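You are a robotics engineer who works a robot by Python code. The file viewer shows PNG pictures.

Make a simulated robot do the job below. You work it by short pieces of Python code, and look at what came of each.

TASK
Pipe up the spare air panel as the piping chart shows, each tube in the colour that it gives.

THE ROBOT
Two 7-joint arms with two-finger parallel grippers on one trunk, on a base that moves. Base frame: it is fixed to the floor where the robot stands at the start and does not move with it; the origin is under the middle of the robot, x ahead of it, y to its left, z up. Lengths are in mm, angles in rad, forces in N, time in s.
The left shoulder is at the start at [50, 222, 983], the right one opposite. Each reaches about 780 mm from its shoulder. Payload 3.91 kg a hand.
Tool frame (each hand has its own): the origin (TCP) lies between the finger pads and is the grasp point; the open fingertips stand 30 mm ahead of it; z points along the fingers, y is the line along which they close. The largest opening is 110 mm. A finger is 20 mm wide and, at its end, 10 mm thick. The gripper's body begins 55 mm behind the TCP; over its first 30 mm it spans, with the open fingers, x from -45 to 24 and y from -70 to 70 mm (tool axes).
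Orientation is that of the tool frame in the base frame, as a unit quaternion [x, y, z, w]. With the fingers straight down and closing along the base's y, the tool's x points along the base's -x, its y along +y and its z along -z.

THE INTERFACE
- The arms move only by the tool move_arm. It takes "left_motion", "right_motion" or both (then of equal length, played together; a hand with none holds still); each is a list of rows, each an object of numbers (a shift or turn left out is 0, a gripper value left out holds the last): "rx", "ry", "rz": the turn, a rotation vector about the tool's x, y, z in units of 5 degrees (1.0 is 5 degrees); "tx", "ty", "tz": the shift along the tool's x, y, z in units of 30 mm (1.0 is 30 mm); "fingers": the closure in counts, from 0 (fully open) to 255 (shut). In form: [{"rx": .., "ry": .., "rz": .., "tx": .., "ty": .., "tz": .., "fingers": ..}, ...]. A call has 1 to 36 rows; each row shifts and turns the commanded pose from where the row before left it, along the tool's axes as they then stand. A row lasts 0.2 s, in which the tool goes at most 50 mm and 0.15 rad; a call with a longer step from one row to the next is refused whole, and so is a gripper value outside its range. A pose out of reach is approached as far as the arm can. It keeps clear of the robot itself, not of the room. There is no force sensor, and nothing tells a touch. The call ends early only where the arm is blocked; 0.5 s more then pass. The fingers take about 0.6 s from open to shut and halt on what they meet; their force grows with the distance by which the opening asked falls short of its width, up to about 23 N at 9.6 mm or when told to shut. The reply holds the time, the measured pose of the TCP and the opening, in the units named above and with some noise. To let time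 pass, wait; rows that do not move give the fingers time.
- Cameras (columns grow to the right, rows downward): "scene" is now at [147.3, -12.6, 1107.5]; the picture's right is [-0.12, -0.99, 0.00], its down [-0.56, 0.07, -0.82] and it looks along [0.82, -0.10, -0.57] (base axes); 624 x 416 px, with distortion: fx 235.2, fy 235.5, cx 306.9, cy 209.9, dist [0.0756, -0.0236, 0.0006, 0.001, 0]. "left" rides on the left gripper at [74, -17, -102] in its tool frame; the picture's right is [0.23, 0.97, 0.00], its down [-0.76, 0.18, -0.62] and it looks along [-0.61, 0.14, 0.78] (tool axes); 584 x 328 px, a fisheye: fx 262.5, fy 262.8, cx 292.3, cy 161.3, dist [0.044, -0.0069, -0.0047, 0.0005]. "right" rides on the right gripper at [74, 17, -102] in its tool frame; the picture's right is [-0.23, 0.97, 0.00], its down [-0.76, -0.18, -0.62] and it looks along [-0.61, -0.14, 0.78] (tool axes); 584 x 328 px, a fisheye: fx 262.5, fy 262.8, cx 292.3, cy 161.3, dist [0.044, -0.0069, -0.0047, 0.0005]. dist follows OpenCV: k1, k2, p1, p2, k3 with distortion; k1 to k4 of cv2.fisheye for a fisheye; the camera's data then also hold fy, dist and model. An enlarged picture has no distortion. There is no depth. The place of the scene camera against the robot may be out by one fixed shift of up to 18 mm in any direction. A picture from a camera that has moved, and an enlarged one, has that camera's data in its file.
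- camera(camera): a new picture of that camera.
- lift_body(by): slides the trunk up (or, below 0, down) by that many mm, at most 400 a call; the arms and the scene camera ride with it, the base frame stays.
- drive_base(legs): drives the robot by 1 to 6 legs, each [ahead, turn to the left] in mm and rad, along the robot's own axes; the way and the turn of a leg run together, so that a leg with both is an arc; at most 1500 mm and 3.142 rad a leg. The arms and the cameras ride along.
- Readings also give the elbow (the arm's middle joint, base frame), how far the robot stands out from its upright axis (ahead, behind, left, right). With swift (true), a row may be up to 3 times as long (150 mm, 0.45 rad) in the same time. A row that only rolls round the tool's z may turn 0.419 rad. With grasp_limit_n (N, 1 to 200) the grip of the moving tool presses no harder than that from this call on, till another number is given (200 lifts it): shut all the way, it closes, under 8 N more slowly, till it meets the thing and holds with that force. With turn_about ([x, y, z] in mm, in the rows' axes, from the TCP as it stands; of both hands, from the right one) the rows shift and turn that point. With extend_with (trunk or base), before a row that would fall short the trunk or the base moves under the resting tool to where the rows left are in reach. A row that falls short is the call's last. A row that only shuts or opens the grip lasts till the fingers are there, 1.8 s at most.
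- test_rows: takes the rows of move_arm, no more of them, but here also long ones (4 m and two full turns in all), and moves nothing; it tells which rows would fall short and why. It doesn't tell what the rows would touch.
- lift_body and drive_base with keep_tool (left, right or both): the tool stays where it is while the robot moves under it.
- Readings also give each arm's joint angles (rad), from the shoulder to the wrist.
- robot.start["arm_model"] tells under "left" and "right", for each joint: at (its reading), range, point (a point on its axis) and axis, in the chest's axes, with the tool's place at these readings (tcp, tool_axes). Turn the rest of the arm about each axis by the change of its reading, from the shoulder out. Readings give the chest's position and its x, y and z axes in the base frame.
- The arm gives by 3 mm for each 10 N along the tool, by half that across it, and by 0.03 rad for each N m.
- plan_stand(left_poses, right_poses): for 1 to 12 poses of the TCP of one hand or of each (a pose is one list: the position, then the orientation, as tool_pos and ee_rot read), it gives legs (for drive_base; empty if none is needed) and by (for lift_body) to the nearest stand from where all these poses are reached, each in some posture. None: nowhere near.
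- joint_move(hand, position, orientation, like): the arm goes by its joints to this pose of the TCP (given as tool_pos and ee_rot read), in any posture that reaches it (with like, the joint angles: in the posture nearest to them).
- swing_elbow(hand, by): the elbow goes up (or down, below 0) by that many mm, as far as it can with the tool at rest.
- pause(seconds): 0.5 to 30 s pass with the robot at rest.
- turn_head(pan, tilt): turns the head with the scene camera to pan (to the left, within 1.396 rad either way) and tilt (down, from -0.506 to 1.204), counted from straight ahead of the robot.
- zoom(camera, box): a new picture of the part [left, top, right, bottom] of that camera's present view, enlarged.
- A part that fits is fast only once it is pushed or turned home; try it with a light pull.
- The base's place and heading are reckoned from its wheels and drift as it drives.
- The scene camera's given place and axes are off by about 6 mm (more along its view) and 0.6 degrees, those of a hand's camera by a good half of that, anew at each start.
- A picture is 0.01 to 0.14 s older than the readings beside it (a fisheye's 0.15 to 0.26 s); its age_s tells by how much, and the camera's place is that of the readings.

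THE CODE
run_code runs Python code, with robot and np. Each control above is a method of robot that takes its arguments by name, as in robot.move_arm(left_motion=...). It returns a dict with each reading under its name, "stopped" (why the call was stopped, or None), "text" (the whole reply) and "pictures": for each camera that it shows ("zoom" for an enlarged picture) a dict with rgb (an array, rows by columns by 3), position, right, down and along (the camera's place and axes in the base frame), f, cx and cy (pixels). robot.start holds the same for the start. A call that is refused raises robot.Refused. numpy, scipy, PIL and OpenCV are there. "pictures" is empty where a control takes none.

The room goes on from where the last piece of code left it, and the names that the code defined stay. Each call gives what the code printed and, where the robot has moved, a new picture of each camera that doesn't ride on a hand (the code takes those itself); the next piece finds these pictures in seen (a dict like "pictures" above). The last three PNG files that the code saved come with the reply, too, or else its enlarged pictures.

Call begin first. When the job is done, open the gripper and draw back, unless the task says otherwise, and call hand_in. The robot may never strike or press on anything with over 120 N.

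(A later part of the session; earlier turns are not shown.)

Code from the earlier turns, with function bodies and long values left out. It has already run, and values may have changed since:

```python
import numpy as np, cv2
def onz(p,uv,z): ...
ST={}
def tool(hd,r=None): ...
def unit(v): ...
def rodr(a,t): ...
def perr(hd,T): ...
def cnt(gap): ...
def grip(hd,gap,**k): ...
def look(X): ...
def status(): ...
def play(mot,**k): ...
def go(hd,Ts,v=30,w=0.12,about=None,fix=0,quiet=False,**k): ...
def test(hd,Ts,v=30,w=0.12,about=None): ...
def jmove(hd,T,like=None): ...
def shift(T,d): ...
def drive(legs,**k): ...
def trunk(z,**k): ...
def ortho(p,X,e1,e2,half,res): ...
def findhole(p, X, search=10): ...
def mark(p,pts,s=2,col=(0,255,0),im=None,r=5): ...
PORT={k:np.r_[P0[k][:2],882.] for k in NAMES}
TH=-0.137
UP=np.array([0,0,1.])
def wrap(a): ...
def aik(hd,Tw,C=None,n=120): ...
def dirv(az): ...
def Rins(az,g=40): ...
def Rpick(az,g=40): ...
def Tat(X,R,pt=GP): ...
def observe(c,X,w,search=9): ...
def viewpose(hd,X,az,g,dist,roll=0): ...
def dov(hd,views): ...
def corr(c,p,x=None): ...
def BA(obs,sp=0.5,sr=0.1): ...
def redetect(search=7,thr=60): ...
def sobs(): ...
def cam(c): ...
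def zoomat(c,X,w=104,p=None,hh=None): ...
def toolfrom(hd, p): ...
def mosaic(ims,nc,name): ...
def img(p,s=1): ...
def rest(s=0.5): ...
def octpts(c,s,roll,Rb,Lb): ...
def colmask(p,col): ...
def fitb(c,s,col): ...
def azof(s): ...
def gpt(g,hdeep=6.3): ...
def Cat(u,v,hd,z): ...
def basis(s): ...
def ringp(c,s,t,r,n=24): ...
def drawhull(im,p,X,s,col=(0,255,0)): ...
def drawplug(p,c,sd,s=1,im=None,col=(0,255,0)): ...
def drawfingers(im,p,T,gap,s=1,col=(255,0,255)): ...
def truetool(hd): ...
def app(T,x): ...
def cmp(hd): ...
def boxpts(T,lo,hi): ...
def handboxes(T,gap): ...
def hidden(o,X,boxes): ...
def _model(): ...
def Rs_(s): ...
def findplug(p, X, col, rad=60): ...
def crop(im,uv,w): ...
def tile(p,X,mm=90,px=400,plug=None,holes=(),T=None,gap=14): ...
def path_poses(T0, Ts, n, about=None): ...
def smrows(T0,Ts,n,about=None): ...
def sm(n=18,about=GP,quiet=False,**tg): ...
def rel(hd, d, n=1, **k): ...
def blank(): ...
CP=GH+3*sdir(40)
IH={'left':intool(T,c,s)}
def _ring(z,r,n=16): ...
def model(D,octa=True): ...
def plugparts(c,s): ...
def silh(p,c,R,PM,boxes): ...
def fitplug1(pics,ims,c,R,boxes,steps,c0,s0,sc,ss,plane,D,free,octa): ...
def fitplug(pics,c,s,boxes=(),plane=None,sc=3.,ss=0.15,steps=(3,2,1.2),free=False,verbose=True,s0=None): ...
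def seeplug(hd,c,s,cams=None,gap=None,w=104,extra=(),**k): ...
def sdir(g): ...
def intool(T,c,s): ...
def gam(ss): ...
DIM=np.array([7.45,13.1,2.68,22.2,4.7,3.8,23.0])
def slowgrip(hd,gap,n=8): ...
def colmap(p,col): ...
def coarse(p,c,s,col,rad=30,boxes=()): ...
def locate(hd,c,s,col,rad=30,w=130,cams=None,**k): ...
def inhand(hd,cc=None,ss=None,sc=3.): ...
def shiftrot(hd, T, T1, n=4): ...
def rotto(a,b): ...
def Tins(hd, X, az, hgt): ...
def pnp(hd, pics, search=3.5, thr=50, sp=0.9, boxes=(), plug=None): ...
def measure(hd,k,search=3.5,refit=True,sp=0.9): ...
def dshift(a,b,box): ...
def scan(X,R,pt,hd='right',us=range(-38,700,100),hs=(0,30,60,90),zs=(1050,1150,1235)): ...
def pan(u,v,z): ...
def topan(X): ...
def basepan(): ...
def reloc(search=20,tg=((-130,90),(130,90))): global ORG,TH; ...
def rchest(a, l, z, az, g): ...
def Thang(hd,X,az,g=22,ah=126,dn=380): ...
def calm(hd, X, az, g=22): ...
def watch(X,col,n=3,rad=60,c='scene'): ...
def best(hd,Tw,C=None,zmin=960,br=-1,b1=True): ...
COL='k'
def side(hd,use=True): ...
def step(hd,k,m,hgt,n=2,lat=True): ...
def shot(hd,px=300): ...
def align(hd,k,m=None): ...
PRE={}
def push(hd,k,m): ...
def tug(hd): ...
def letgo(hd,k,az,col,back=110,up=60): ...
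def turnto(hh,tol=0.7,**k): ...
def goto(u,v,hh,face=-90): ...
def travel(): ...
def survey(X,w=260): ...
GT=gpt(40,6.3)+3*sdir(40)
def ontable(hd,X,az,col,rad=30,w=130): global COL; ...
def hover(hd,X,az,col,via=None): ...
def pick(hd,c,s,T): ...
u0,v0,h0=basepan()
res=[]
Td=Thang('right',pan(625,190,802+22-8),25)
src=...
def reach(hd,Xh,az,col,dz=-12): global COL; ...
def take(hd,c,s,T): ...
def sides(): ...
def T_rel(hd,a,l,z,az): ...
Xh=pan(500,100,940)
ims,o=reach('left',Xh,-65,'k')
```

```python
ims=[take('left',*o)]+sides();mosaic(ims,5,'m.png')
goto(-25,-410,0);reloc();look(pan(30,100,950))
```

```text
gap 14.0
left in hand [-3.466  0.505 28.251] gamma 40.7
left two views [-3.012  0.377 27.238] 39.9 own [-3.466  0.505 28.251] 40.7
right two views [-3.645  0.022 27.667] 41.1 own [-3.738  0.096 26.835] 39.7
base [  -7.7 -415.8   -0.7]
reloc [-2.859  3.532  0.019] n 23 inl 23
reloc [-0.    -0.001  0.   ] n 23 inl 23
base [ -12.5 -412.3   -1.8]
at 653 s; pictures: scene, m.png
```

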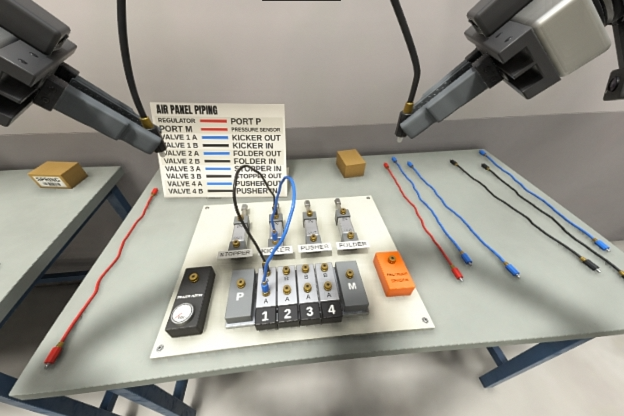

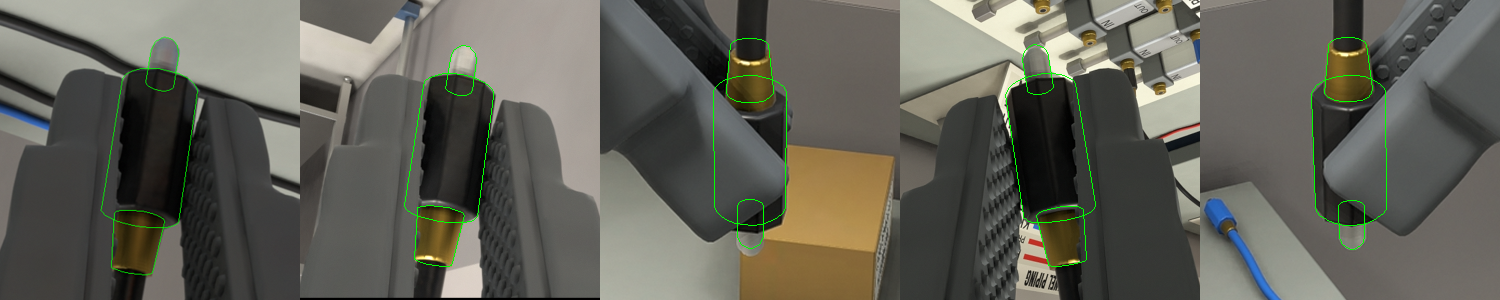

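```python
print(best('right',Tins('right',PORT['PI'],75,0)),best('left',Tins('left',PORT['4B'],-18,0)))
sm(24,left=Tins('left',pan(20,-40,864),-35,300),right=Tins('right',pan(150,220,864),75,230))
sm(20,left=Tins('left',pan(75,-40,864),-20,170),right=[Tins('right',pan(100,227,864),75,80),Tins('right',PORT['PI'],75,30)])
sm(7,right=Tins('right',PORT['PI'],75,9));rest()
m=align('right','PI');mosaic([m['im'],img(m['zw']).resize((400,400))],2,'m.png')
```

```text
(array([ 1.278,  0.092, -1.805,  0.29 ,  2.509, -1.022, -1.486]), 0.26, array([ 420.842, -298.032, 1144.871])) (array([ 0.971,  0.172, -1.579,  1.722,  0.294, -1.366,  1.35 ]), 0.57, array([ 448.384,  186.339, 1067.83 ]))
left err [ 0.648 -0.158  1.205] 0.25 q [1.71, 0.396, -1.229, 2.25, 1.255, -1.588, 1.243]
right err [1.284 1.129 0.9  ] 0.26 q [1.566, 0.511, -1.347, 0.799, 2.035, -1.365, -1.077]
left err [-0.824  0.837 -0.295] 0.21 q [1.531, 0.087, -1.604, 2.117, 0.831, -1.653, 1.686]
right err [-0.476 -0.411 -1.761] 0.07 q [1.241, 0.194, -1.365, 0.504, 1.993, -1.054, -1.29]
right err [-0.376  0.389  0.339] 0.07 q [1.211, 0.131, -1.337, 0.374, 2.0, -1.059, -1.384]
 in hand moved [-0.278 -0.017 -0.169] dgamma 0.5
 pnp ['PI', 'PI'] [0.086 0.481 0.503] [ 0.041 -0.018  0.006] rms 0.36
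 tip-port [ 0.093 -1.269  9.301] tilt [0.102 0.026] target seen True
 in hand moved [ 0.027 -0.021  0.014] dgamma 0.5
 pnp ['PI', 'PI'] [-0.826  0.081 -0.358] [-0.019  0.03   0.031] rms 0.38
 tip-port [ 0.594 -0.187  6.731] tilt [ 0.022 -0.103] target seen True
 in hand moved [-0.032  0.024 -0.016] dgamma 0.4
 pnp ['PI', 'PI'] [-0.161  0.438  0.345] [ 0.03  -0.008  0.014] rms 0.27
 tip-port [-0.036  0.289  5.364] tilt [-0.046 -0.022] target seen True
at 667 s; pictures: scene, m.png
```

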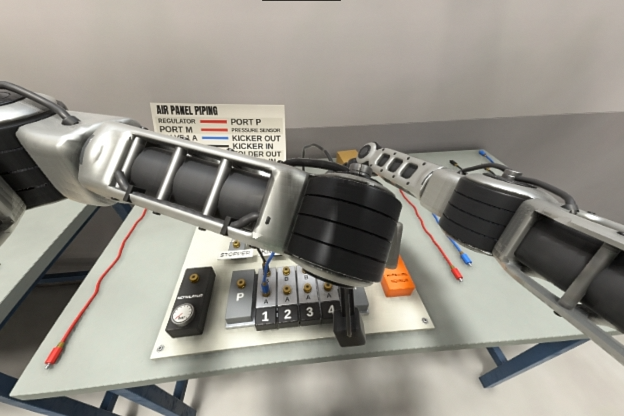

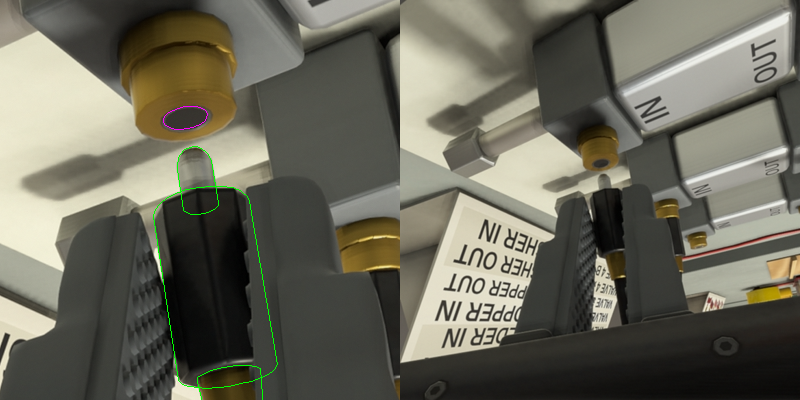

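```python
rel('right',[0,0,20],3);trunk(1150,keep_tool='both')
sm(7,right=Tins('right',PORT['PI'],75,9));rest()
m=align('right','PI');ims=[]
if 'PI' in m['ks'] and np.linalg.norm(m['e'][:2])<0.9:
    ims,ok=push('right','PI',m)
    if ok: ims.append(tug('right'))
mosaic(ims or [m['im']],4,'m.png')
```

```text
trunk None [121.0, -25.7, 1148.7]
right err [1.774 2.201 0.625] 0.11 q [1.344, 0.312, -1.401, 0.742, 1.981, -1.082, -1.103]
 in hand moved [ 0.03  -0.002  0.018] dgamma 0.5
 pnp ['PI', 'PI'] [-0.214  0.659  0.522] [ 0.046 -0.012  0.021] rms 0.39
 tip-port [-0.882 -1.208  8.289] tilt [ 0.038 -0.031] target seen True
 in hand moved [-0.014  0.041 -0.003] dgamma 0.5
 pnp ['PI', 'PI'] [0.643 0.268 0.626] [ 0.042 -0.034 -0.018] rms 0.42
 tip-port [-0.786 -0.271  4.314] tilt [ 0.068 -0.133] target seen True
 in hand moved [-0.018 -0.034 -0.015] dgamma 0.5
 pnp ['PI', 'PI'] [ 1.071 -0.062  0.506] [ 0.028 -0.04  -0.039] rms 0.5
 tip-port [ 0.098 -0.295  7.561] tilt [0.088 0.011] target seen True
 in hand moved [ 0.029 -0.008  0.016] dgamma 0.3
 pnp ['PI', 'PI'] [0.212 0.422 0.533] [ 0.04  -0.022  0.001] rms 0.34
 tip-port [0.326 0.719 4.917] tilt [ 0.04  -0.026] target seen True
 in hand moved [-0.028  0.017 -0.014] dgamma 0.4
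 pnp ['PI', 'PI'] [ 0.381 -0.377 -0.167] [-0.018 -0.003 -0.021] rms 0.23
 tip-port [-0.067 -0.874  6.297] tilt [ 0.016 -0.082] target seen True
  cmd 5 depth 4.0
  cmd 9 depth 3.7
  cmd 12 depth 5.2
  cmd 15 depth 7.4
  cmd 18 depth 7.5
  cmd 20 depth 7.6
at 684 s; pictures: scene, m.png
```

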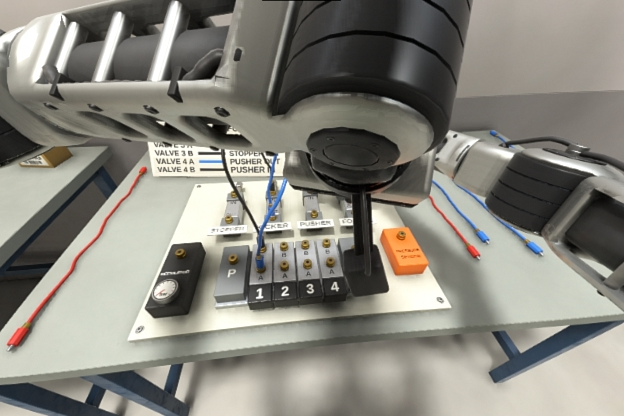

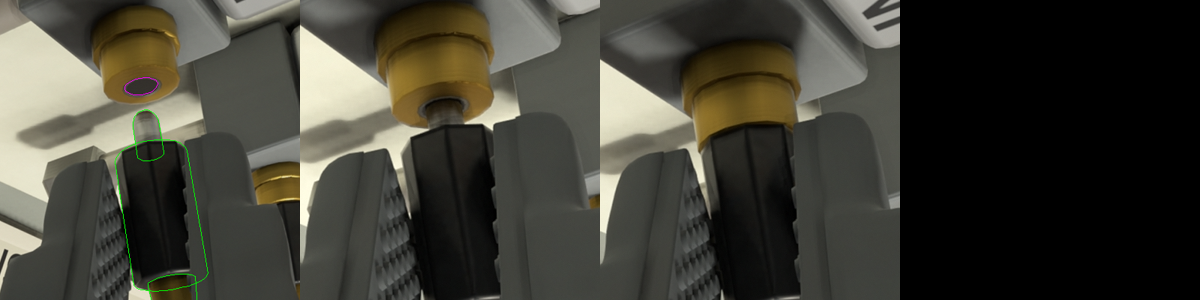

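```python
PRE['right']=11.3;ims=[ims[-1],tug('right')]
ims.append(letgo('right','PI',75,'k'));mosaic(ims,4,'m.png')
sm(14,right=Tat(pan(300,110,1090),Rins(65,40),CP))
sm(16,left=[Tins('left',pan(70,20,864),-18,80),Tins('left',PORT['4B'],-18,30)]);look(pan(30,100,950))
sm(7,left=Tins('left',PORT['4B'],-18,9));rest()
m=align('left','4B');mosaic(ims+[m['im'].resize((300,300)),img(m['zw']).resize((300,300))],5,'m.png')
```

```text
pull moved 0.6
right err [-0.563  0.074 -1.433] 0.55 q [1.581, 1.091, -1.23, 1.342, 2.037, -1.468, -0.862]
left err [-0.501  1.482  0.949] 0.4 q [1.428, 0.162, -1.667, 1.89, 0.696, -1.443, 1.531]
left err [-1.801  0.882  0.449] 0.16 q [1.389, 0.166, -1.698, 1.878, 0.654, -1.417, 1.534]
 in hand moved [ 0.078 -0.035  0.051] dgamma 0.7
 pnp ['4B', '3A', '4A', '3B', '4B', 'M', 'FO'] [ 0.125 -1.915  0.246] [-0.021  0.016 -0.043] rms 0.54
 tip-port [-0.95  -1.264  8.882] tilt [-0.104  0.033] target seen True
 in hand moved [-0.021 -0.064 -0.004] dgamma 0.3
 pnp ['4B', '3A', '4A', '3B', '4B', 'M', 'FO'] [ 0.981 -1.726 -0.825] [ 0.007  0.032 -0.036] rms 0.63
 tip-port [-0.641 -0.145  6.024] tilt [-0.226  0.049] target seen True
 in hand moved [0.048 0.057 0.021] dgamma 0.3
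 pnp ['4B', '3A', '4A', '3B', '4B', 'M', 'FO'] [ 0.537 -1.141 -0.738] [ 0.073  0.082 -0.047] rms 0.54
 tip-port [-0.153  0.417  4.964] tilt [-0.123 -0.023] target seen True
at 703 s; pictures: scene, m.png
```

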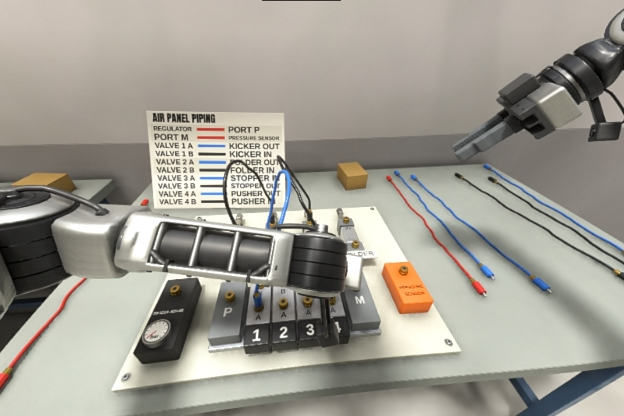

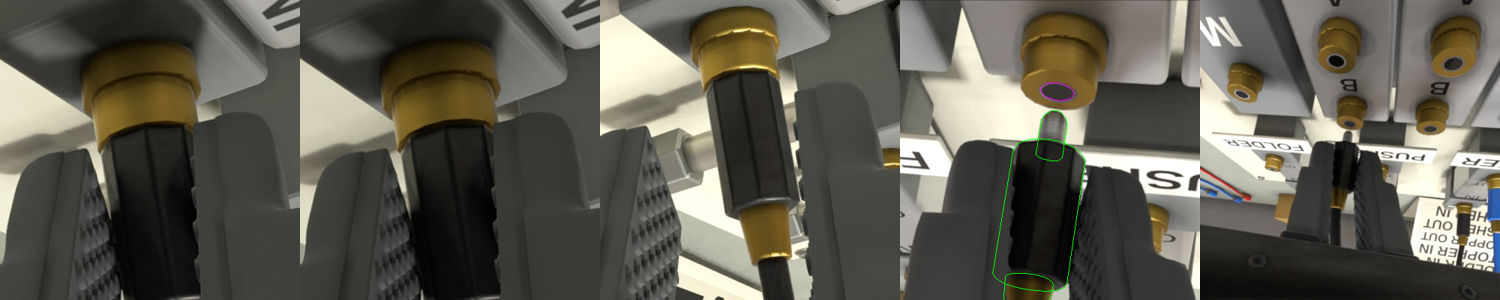

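```python
src=open('lib13.py').read()
src=src.replace("if dep>8.0 and cmd-dep>5:break\n    PRE[hd]=cmd-dep;ims.append(shot(hd));return ims,dep>8.0",
"if dep>8.2 and cmd-dep>5:break\n        if i>2 and dep>7 and dep-last<0.7:break\n        last=dep\n    PRE[hd]=cmd-(0.5*dep+4.6 if dep>7 else dep);ims.append(shot(hd));return ims,dep>7.0")
open('lib13.py','w').write(src);exec(src)
ims,ok=push('left','4B',m)
if ok:
    ims.append(tug('left'));ims.append(letgo('left','4B',-18,'k',back=100,up=50))
    trunk(1236);sm(18,left=[shift(tool('left'),UP*80+dirv(90)*150),rchest(390,250,1260,-50,40)])
    look(pan(0,100,950));rest(2);img(zoomat('scene',pan(0,100,950),240),1.6).save('a.png')
mosaic(ims,5,'m.png')
```

```text
cmd 5 depth 3.0
  cmd 9 depth 4.5
  cmd 12 depth 6.5
  cmd 15 depth 10.7
  cmd 18 depth 10.8
  pull moved 1.0
trunk None [121.8, -25.6, 1235.8]
left err [ 99.49  228.845 185.871] 32.8 q [1.562, 0.347, -1.567, 2.512, 0.895, -1.756, 1.794]
at 723 s; pictures: scene, a.png, m.png
```

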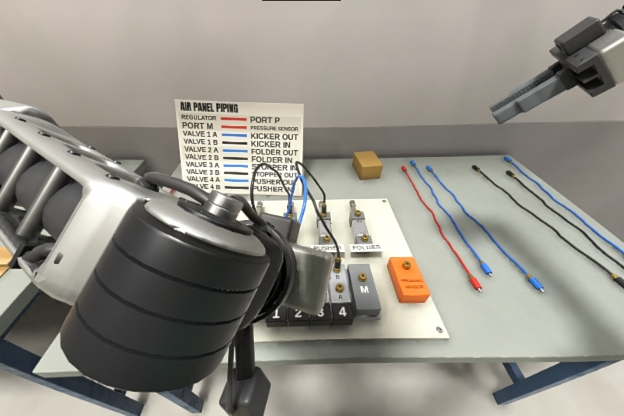

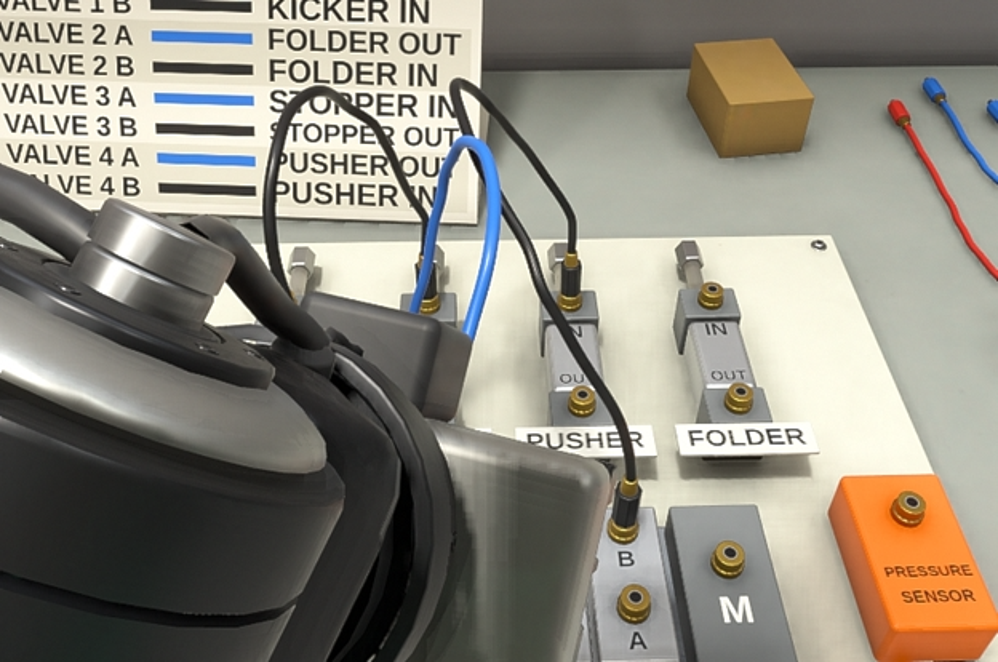

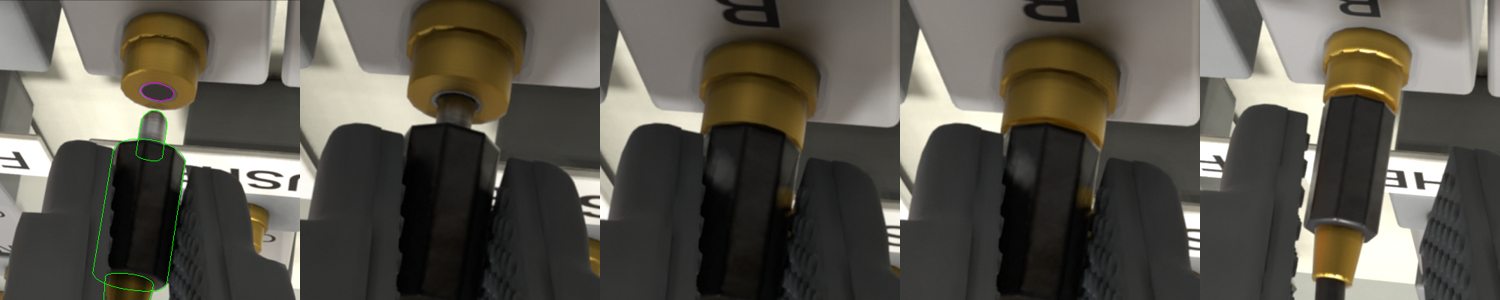

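```python
print(topan(tool('left')[:3,3]));print(ST['text'][-400:])
T=tool('left');Ta=shift(T,UP*170+dirv(0)*50);Tb=rchest(400,250,1260,-50,40);print(test('left',[Ta,Tb]))
sm(22,left=[Ta,Ta,Tb],right=rchest(400,-250,1260,50,40))
look(pan(0,100,950));rest(1);img(zoomat('scene',pan(0,100,950),240),1.6).save('a.png')
```

```text
[ -26.97  -100.201 1089.3  ]
nger_gap: 21.6
right_joint angles: [1.672, 1.091, -1.335, 1.33, 2.082, -1.456, -0.871]
right_elbow: [258.2, -527.1, 1256.3]
trunk travel left (down, up): [-477.0, 6.0]
robot x, y, heading: [118.0, -29.2, -0.142]
stands out: [566.0, 293.0, 366.0, 539.0]
chest position: [121.6, -25.5, 1235.8]
chest axes: [[0.9905, -0.1374, 0.0], [0.1374, 0.9905, 0.0], [0.0, 0.0, 1.0]]
head pan, tilt: [-0.005, 0.733]
every row is in reach
left err [ 0.489  1.53  -1.029] 0.24 q [1.466, 1.299, -0.742, 2.033, 1.943, -1.529, -0.031]
right err [ 1.452 -0.445 -0.029] 0.44 q [1.871, 1.4, -1.204, 2.028, 2.023, -1.436, -0.103]
at 729 s; pictures: scene, a.png
```

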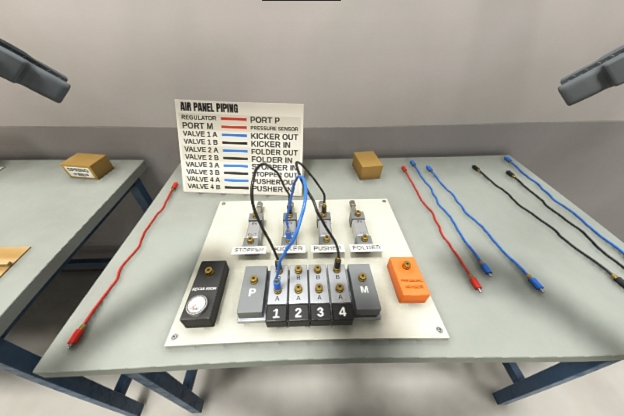

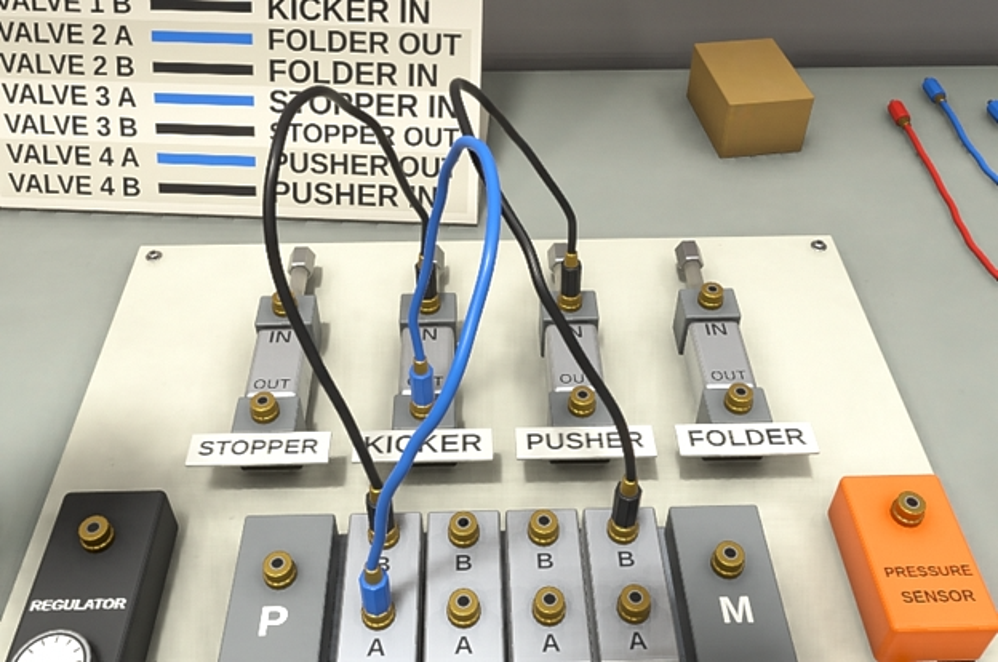

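```python
src=open('lib17.py').read()+'''
def findon(u,v,az,col,rad=28):
    global COL;COL=col
    X=pan(u,v,809);look(X);z=zoomat('scene',X,104);uv,q=coarse(z,X,dirv(az),col,rad);c=onz(z,uv,809)
    c,s=fitplug([z],c,dirv(az),plane=(np.array([0,0,809.]),UP,0.3),ss=0.3,steps=(4,3,2,1.2),verbose=False)
    print('scene',round(q,2),topan(c),round(azof(s),1));return c,azof(s),tile(z,c,160,300,(c,s))
def fetch1(u,v,az,col,du=-135,vv=-415,hh=28):
    if not goto(u+du,vv,hh):return
    X,az,im=findon(u,v,az,col);Ta=Tat(X+UP*220+dirv(0)*60,Rins(20,-10));Tb=Tat(X+UP*45-dirv(az)*10,Rpick(az),GT)
    t=test('right',[Ta,Tb]);print(t)
    if 'every row' not in t: im.save('m.png');return
    ims,o=hover('right',X,az,col,[Ta]);ims=[im]+ims
    if o and o[3]>0.95 and abs(intool(o[2],o[0],o[1])[0][1])<3: ims.append(pick('right',*o[:3]))
    mosaic(ims,4,'m.png')
def fetch2(ul,col,vl=190):
    p=topan(tool('right')[:3,3])
    sm(20,quiet=True,right=[shift(tool('right'),UP*120),Tat(pan(p[0],max(p[1]+70,110),1050),Rins(15,-5))])
    turnto(-3,2.5,keep_tool='right')
    sm(30,quiet=True,right=Thang('right',pan(ul,vl,802+22-8),25));rest(1);look(pan(ul,150,950));im=img(cam('scene')).resize((450,300)).crop((75,0,375,300))
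    rel('right',[0,0,36],30);Xh=pan(basepan()[0]+15,100,940)
    sm(24,quiet=True,right=[shift(tool('right'),UP*80),Thang('right',Xh,50)])
    ims,o=reach('left',Xh,-65,col);mosaic([im]+ims,5,'m.png');return o
'''
open('lib17.py','w').write(src);exec(src)
fetch1(544,31,192,'b')
```

```text
base [ 396.9 -409.6   27.9]
scene 1.31 [544.468  26.114 808.653] 184.4
every row is in reach
right err [-1.097  0.015  0.597] 0.27 q [1.141, 0.866, -1.731, 1.063, 2.028, -1.754, 0.531]
score 1.65 pan [543.362  27.35  808.394] az 184.6
score 1.61 pan [543.721  27.249 808.945] az 184.6
(array([-14.536,  -0.68 ,  35.545]), array([0.64 , 0.   , 0.769])) [1.073, 0.831, -1.728, 1.025, 2.016, -1.696, 0.508]
gap 13.6 13.6
right in hand [-2.692  0.035 27.177] gamma 39.1
at 759 s; pictures: scene, m.png
```

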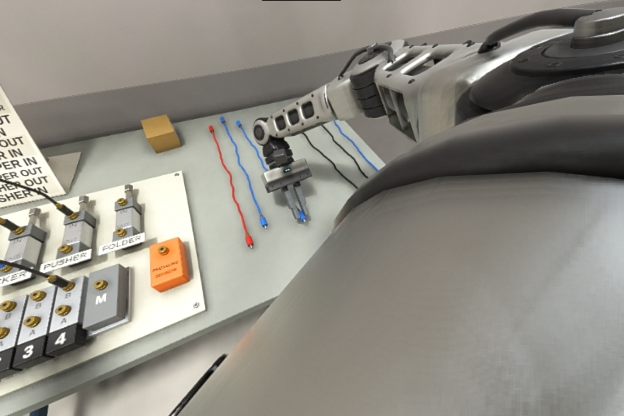

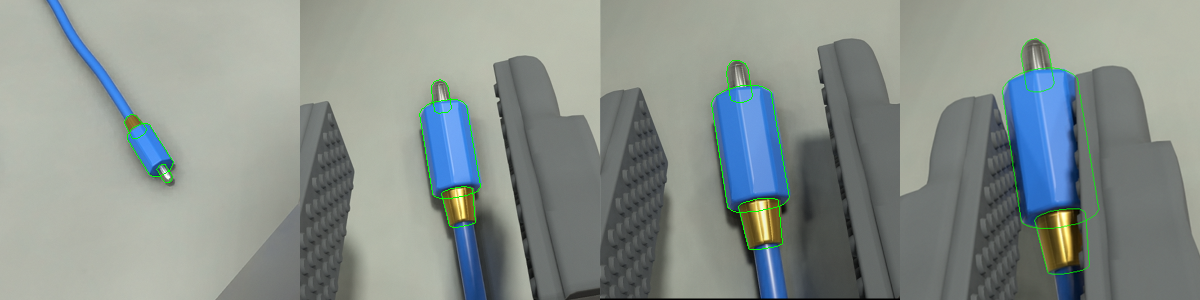

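```python
o=fetch2(560,'b')
```

```text
[[-5.281 -7.634 -3.835  1.281]
 [-5.281 -7.634 -3.835  1.282]]
coarse [-5.034 -6.948 -0.055] [2.7, 2.7] [1.65, 1.28]
plug [ 577.987 -514.999  929.611] [ 0.004  0.01  -1.   ] inl 0.63 
 in tool [-74.16   -4.775  83.827] gamma 40.4 side 0.4
coarse [-1.434  0.936 -3.07 ] [2.5, 2.5] [1.66, 0.73]
plug [ 578.998 -514.912  929.57 ] [ 0.009  0.004 -1.   ] inl 0.85 
 in tool [-1.86   0.292 24.82 ] gamma 39.6 side -0.1
at 803 s; pictures: scene, m.png
```

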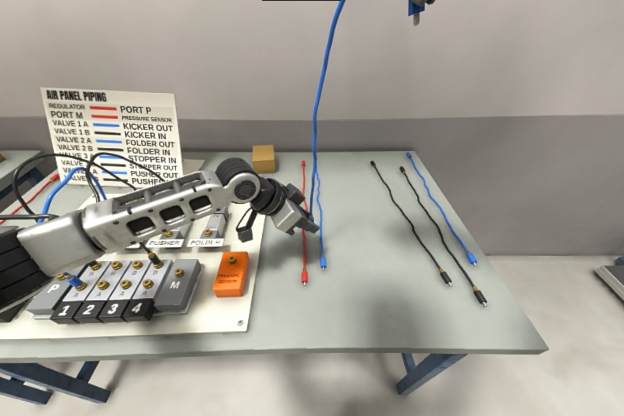

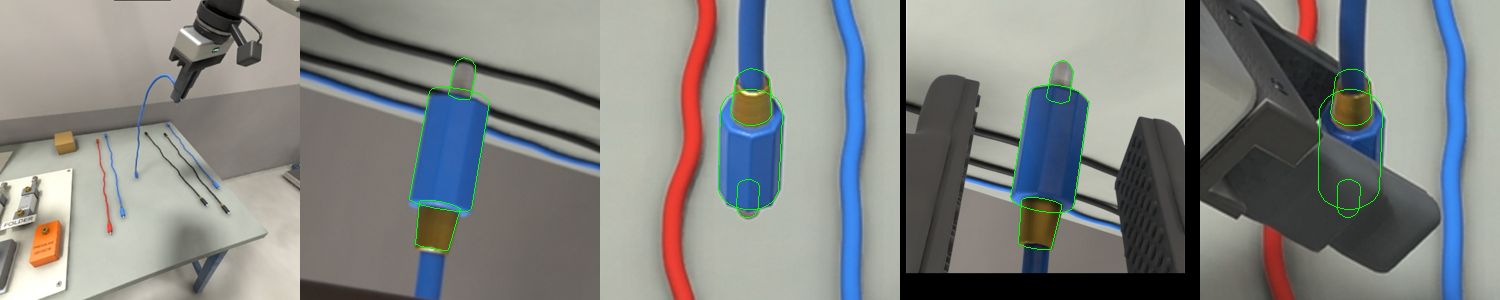

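```python
ims=[take('left',*o)]+sides();mosaic(ims,5,'a.png')
goto(-30,-412,0);reloc();look(pan(30,100,950));trunk(1200)
print(best('right',Tins('right',PORT['PO'],80,-15)),best('left',Tins('left',PORT['4A'],-25,-15)))
sm(24,left=Tins('left',pan(60,-30,864),-35,300),right=Tins('right',pan(190,125,864),78,200))
sm(20,left=Tins('left',pan(105,-50,864),-25,130),right=[Tins('right',pan(130,120,864),80,60),Tins('right',PORT['PO'],80,28)])
sm(7,right=Tins('right',PORT['PO'],80,9));rest()
m=align('right','PO');mosaic([m['im'],img(m['zw']).resize((400,400))],2,'m.png')
```

```text
gap 13.1
left in hand [-1.197  0.241 26.414] gamma 40.1
left two views [-0.745  0.161 25.497] 39.4 own [-1.197  0.241 26.414] 40.1
right two views [-2.769  0.059 27.306] 40.6 own [-2.692  0.035 27.177] 39.1
base [ -25.5 -412.6   -0.8]
reloc [ 2.604  2.373 -0.003] n 20 inl 19
reloc [ 0.     0.001 -0.   ] n 20 inl 19
base [ -21.8 -414.9   -0.6]
trunk None [120.1, -17.7, 1199.9]
(array([ 1.158,  0.572, -1.435,  1.23 ,  1.87 , -0.901, -1.009]), 0.97, array([ 361.952, -417.802, 1097.599])) (array([ 0.989,  0.197, -1.601,  1.885,  0.324, -1.407,  1.302]), 0.6, array([ 447.221,  203.98 , 1036.825]))
left err [-1.256  1.267  2.153] 0.19 q [1.737, 0.206, -1.171, 2.011, 1.258, -1.641, 1.159]
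right err [0.635 0.287 1.45 ] 0.32 q [1.363, 0.873, -1.072, 1.354, 1.927, -1.435, -0.906]
left err [ 0.461  0.655 -0.247] 0.19 q [1.503, 0.003, -1.585, 2.023, 0.815, -1.602, 1.58]
right err [0.191 0.257 0.719] 0.31 q [1.117, 0.586, -1.232, 1.309, 1.723, -1.047, -0.901]
right err [-0.709 -0.643 -1.381] 0.37 q [1.098, 0.571, -1.251, 1.271, 1.738, -1.023, -0.937]
 in hand moved [0.626 0.031 0.376] dgamma -0.3
 pnp ['PO', 'PO'] [ 0.621 -0.116  0.144] [ 0.006 -0.018 -0.025] rms 0.31
 tip-port [ 0.495 -1.067  9.804] tilt [-0.241  0.027] target seen True
 in hand moved [-0.027  0.019 -0.013] dgamma -0.5
 pnp ['PO', 'PO'] [0.209 0.024 0.114] [ 0.007 -0.008 -0.007] rms 0.13
 tip-port [-0.099  0.043  5.655] tilt [-0.29   0.114] target seen True
at 842 s; pictures: scene, a.png, m.png
```

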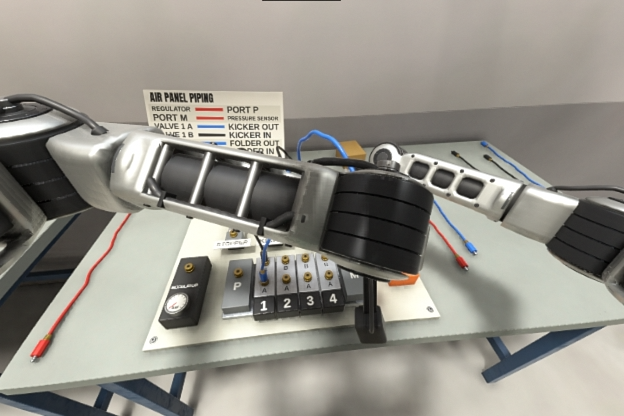

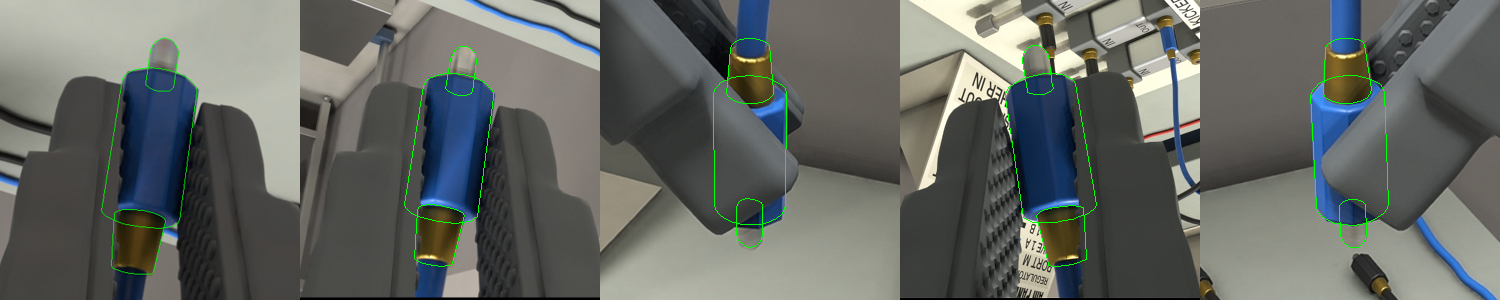

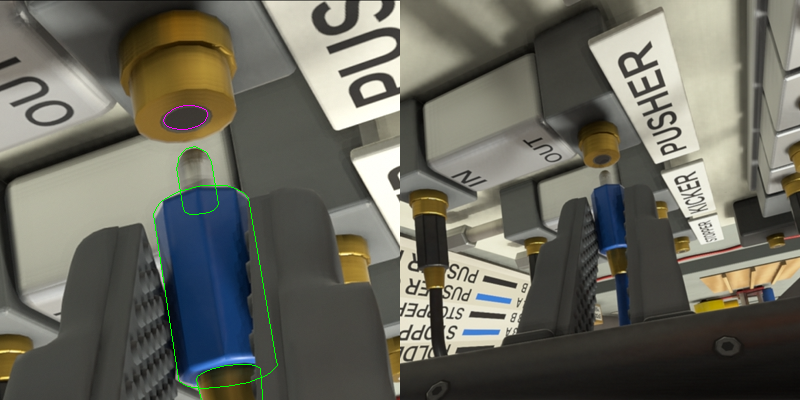

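```python
ims,ok=push('right','PO',m)
if ok:
    ims.append(tug('right'));ims.append(letgo('right','PO',80,'b',back=130,up=40));mosaic(ims,5,'a.png')
    sm(14,right=Tat(pan(320,90,1090),Rins(65,40),CP))
    sm(16,left=[Tins('left',pan(80,-25,864),-25,70),Tins('left',PORT['4A'],-25,28)])
    sm(7,left=Tins('left',PORT['4A'],-25,9));rest()
    m=align('left','4A');mosaic([m['im'],img(m['zw']).resize((400,400))],2,'m.png')
else: mosaic(ims,5,'a.png')
```

```text
cmd 5 depth 2.5
  cmd 9 depth 4.6
  cmd 12 depth 4.7
  cmd 15 depth 9.9
  pull moved 0.4
right err [-0.285 -0.039 -0.033] 0.6 q [1.299, 1.19, -1.012, 1.424, 1.976, -1.435, -0.927]
left err [ 0.721  0.376 -0.488] 0.17 q [1.358, 0.157, -1.801, 1.958, 0.576, -1.356, 1.559]
left err [-0.679 -1.124  0.512] 0.35 q [1.316, 0.161, -1.829, 1.93, 0.522, -1.33, 1.571]
 in hand moved [ 0.041 -0.178  0.048] dgamma 0.3
 pnp ['4A', '3A', '4A', '3B', 'M'] [-0.47  -0.109 -0.911] [0.036 0.068 0.006] rms 0.45
 tip-port [-0.527 -0.475  8.487] tilt [-0.079 -0.255] target seen True
 in hand moved [-0.02   0.003 -0.012] dgamma 0.1
 pnp ['4A', '3A', '4A', '3B', 'M'] [-0.271 -0.693 -0.149] [ 0.03   0.01  -0.029] rms 0.33
 tip-port [-1.245  0.432  6.081] tilt [-0.022 -0.338] target seen True
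 in hand moved [0.041 0.157 0.003] dgamma 0.2
 pnp ['4A', '3A', '4A', '3B', 'M'] [ 0.366 -1.431  0.022] [ 0.03  -0.011 -0.065] rms 0.54
 tip-port [ 0.173 -0.525  6.115] tilt [ 0.036 -0.403] target seen True
 in hand moved [0.007 0.008 0.003] dgamma 0.3
 pnp ['4A', '3A', '4A', '3B', 'M'] [-0.927 -1.659 -1.176] [ 0.009  0.098 -0.053] rms 0.77
 tip-port [-0.937  0.687  4.992] tilt [-0.053 -0.279] target seen True
 in hand moved [ 0.001 -0.028  0.004] dgamma 0.1
 pnp ['4A', '3A', '4A', '3B', 'M'] [-0.301 -1.446 -0.383] [ 0.003  0.035 -0.047] rms 0.52
 tip-port [1.125 0.259 5.79 ] tilt [-0.003 -0.279] target seen True
at 867 s; pictures: scene, a.png, m.png
```

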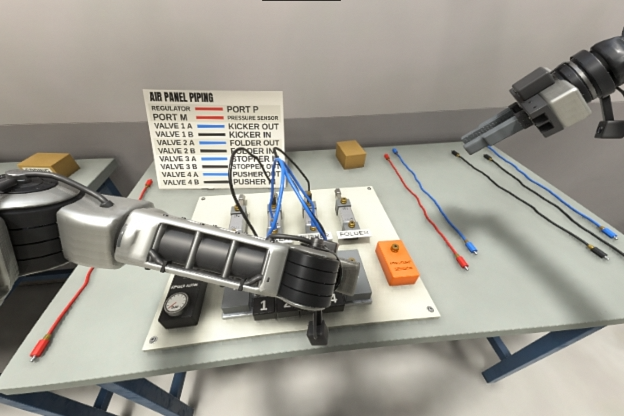

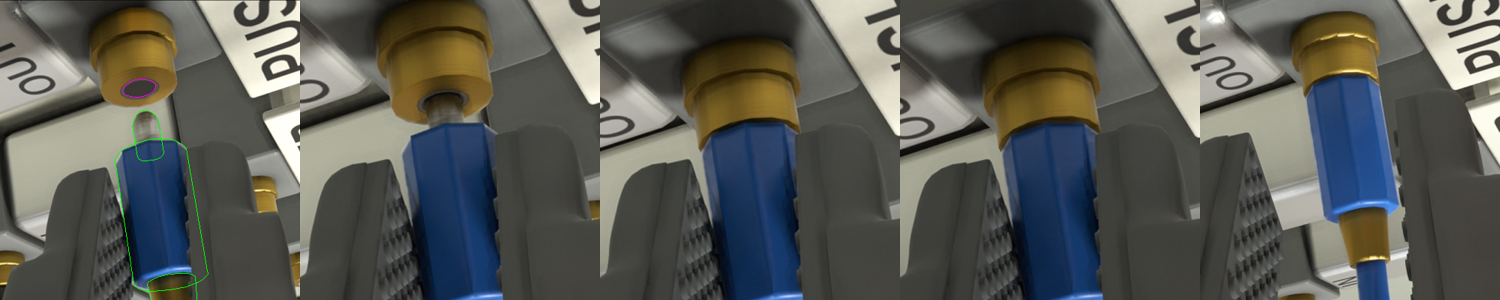

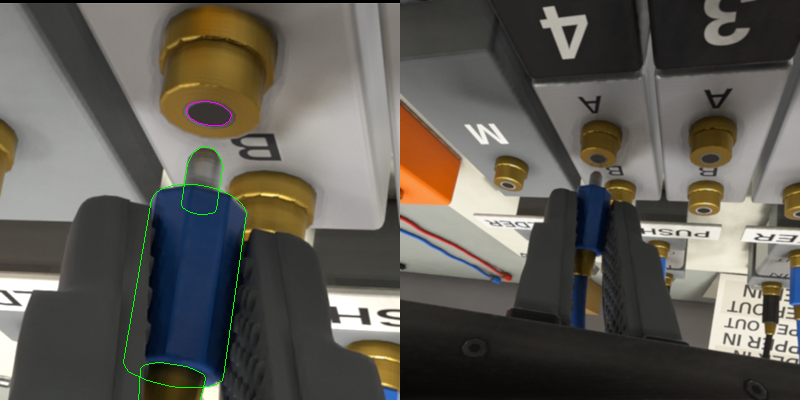

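```python
ims,ok=push('left','4A',m)
if ok:
    ims.append(tug('left'));ims.append(letgo('left','4A',-25,'b',back=45,up=70))
    trunk(1236);T=tool('left');Ta=shift(T,UP*230+dirv(0)*0);Tb=rchest(400,250,1260,-50,40);t=test('left',[Ta,Tb]);print(t)
    if 'every' in t: sm(24,left=[Ta,Ta,Tb],right=rchest(400,-250,1260,50,40))
    look(pan(0,100,950));rest(2);img(zoomat('scene',pan(0,100,950),240),1.6).save('a.png')
mosaic(ims,5,'m.png')
```

```text
cmd 5 depth 2.4
  cmd 9 depth 4.2
  cmd 12 depth 8.1
  cmd 15 depth 10.0
  cmd 18 depth 10.1
  pull moved 0.4
trunk None [121.2, -19.0, 1231.4]
every row is in reach
left err [-1.009 -0.123  0.071] 0.21 q [1.382, 1.302, -0.651, 2.014, 1.936, -1.552, -0.054]
right err [-0.1    0.039  0.171] 0.28 q [1.56, 1.34, -0.859, 2.023, 1.972, -1.492, -0.061]
at 889 s; pictures: scene, a.png, m.png
```

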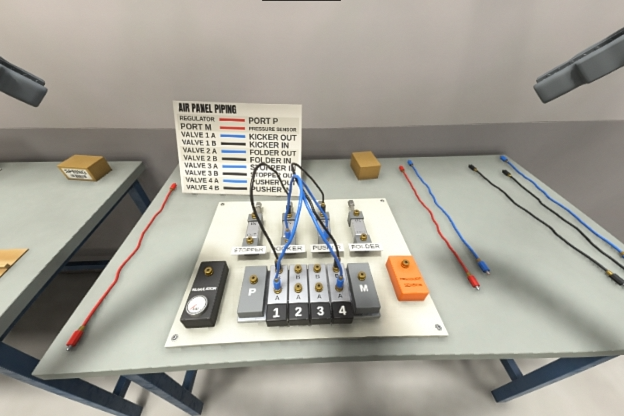

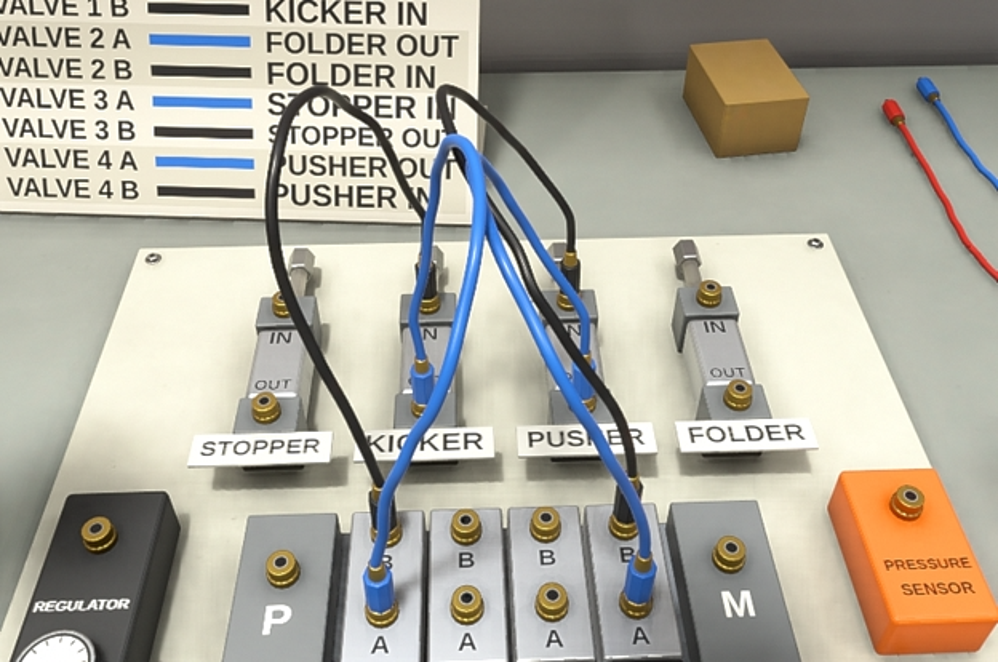

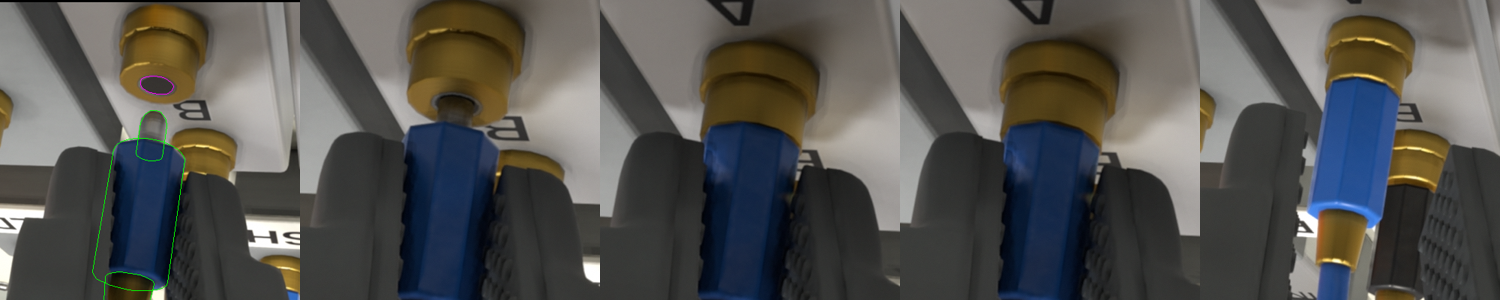

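```python
fetch1(746,26,189,'k')
```

```text
base [ 612.8 -406.1   29.2]
scene 1.44 [742.469  34.127 808.783] -172.0
every row is in reach
right err [0.368 0.778 1.727] 0.23 q [0.993, 0.853, -1.429, 1.066, 1.852, -1.873, 0.56]
score 1.2 pan [741.407  35.648 808.284] az -172.2
score 1.09 pan [741.838  34.998 808.46 ] az -172.1
(array([-14.002,   0.139,  35.669]), array([ 0.636, -0.004,  0.771])) [0.937, 0.817, -1.436, 1.019, 1.827, -1.815, 0.543]
gap 13.5 13.5
right in hand [-2.29   0.119 25.957] gamma 39.3
at 919 s; pictures: scene, m.png
```

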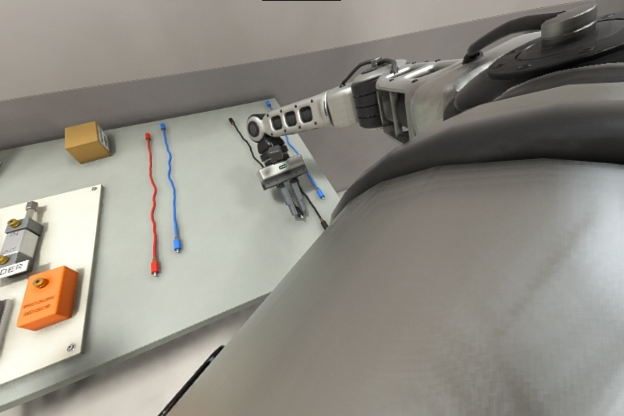

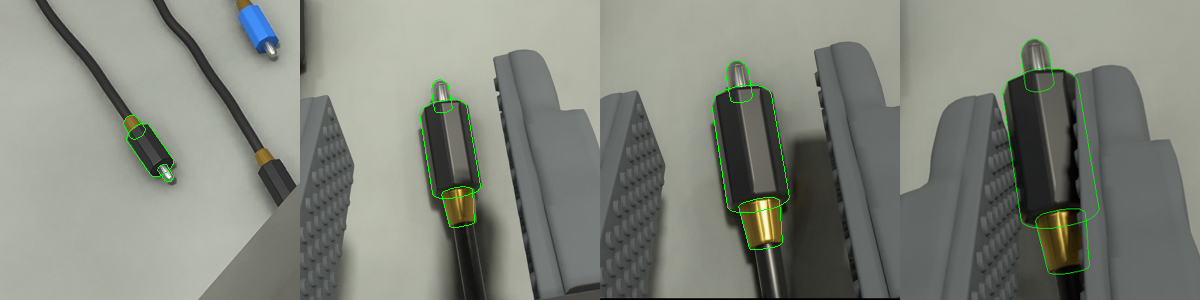

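```python
o=fetch2(690,'k')
```

```text
[[-5.821 -2.435 -4.997  1.135]
 [-5.821 -2.435 -4.997  1.136]]
coarse [-5.831 -1.689 -0.827] [2.8, 2.8] [1.66, 1.14]
plug [ 553.907 -725.46   930.032] [ 0.     0.001 -1.   ] inl 0.61 
 in tool [-69.918  -4.588  79.362] gamma 40.1 side 0.0
coarse [-3.47   1.315 -2.876] [3.1, 3.1] [1.56, 0.84]
plug [ 554.122 -725.479  926.381] [ 0.002  0.009 -1.   ] inl 0.55 
 in tool [ 0.731  0.773 27.993] gamma 40.5 side 0.3
at 962 s; pictures: scene, m.png
```

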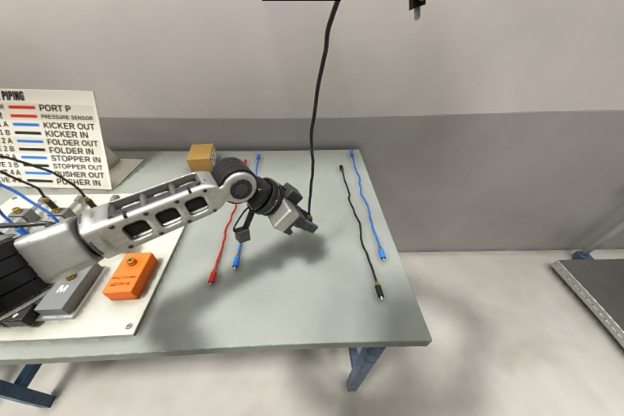

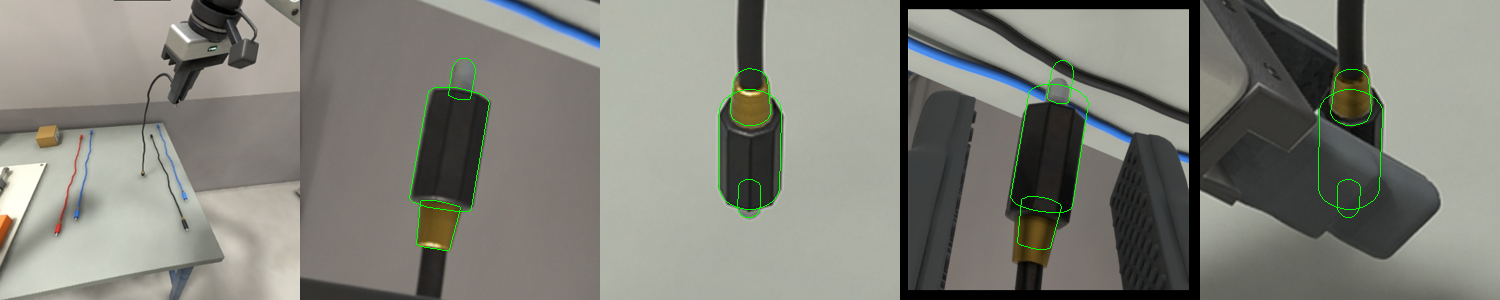

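```python
src=open('lib17.py').read().replace("c,s,pics,T=locate(hd,c,s,col,10,110);ims+=","c,s,pics,T=locate(hd,c,s,col,10,110,cams=[hd],sc=1.5);ims+=")
open('lib17.py','w').write(src);exec(src)
c,s,pics,T=locate('left',np.array([553.9,-725.5,930.0]),-UP,'k',10,110,cams=['left'],sc=1.5)
ims=[tile(pics[0],c,70,300,(c,s)),take('left',c,s,T)]+sides();mosaic(ims,6,'a.png')
```

```text
coarse [-0.489  0.309 -1.323] 0 [1.55]
plug [ 552.867 -724.153  931.461] [ 0.016 -0.019 -1.   ] inl 0.8 
 in tool [-1.267 -0.005 23.038] gamma 38.7 side 0.6
gap 13.7
left in hand [-3.208  0.513 29.138] gamma 40.1
left two views [-2.409  0.201 27.269] 39.7 own [-3.208  0.513 29.138] 40.1
right two views [-2.641  0.053 26.882] 41.1 own [-2.29   0.119 25.957] 39.3
at 972 s; pictures: scene, a.png
```

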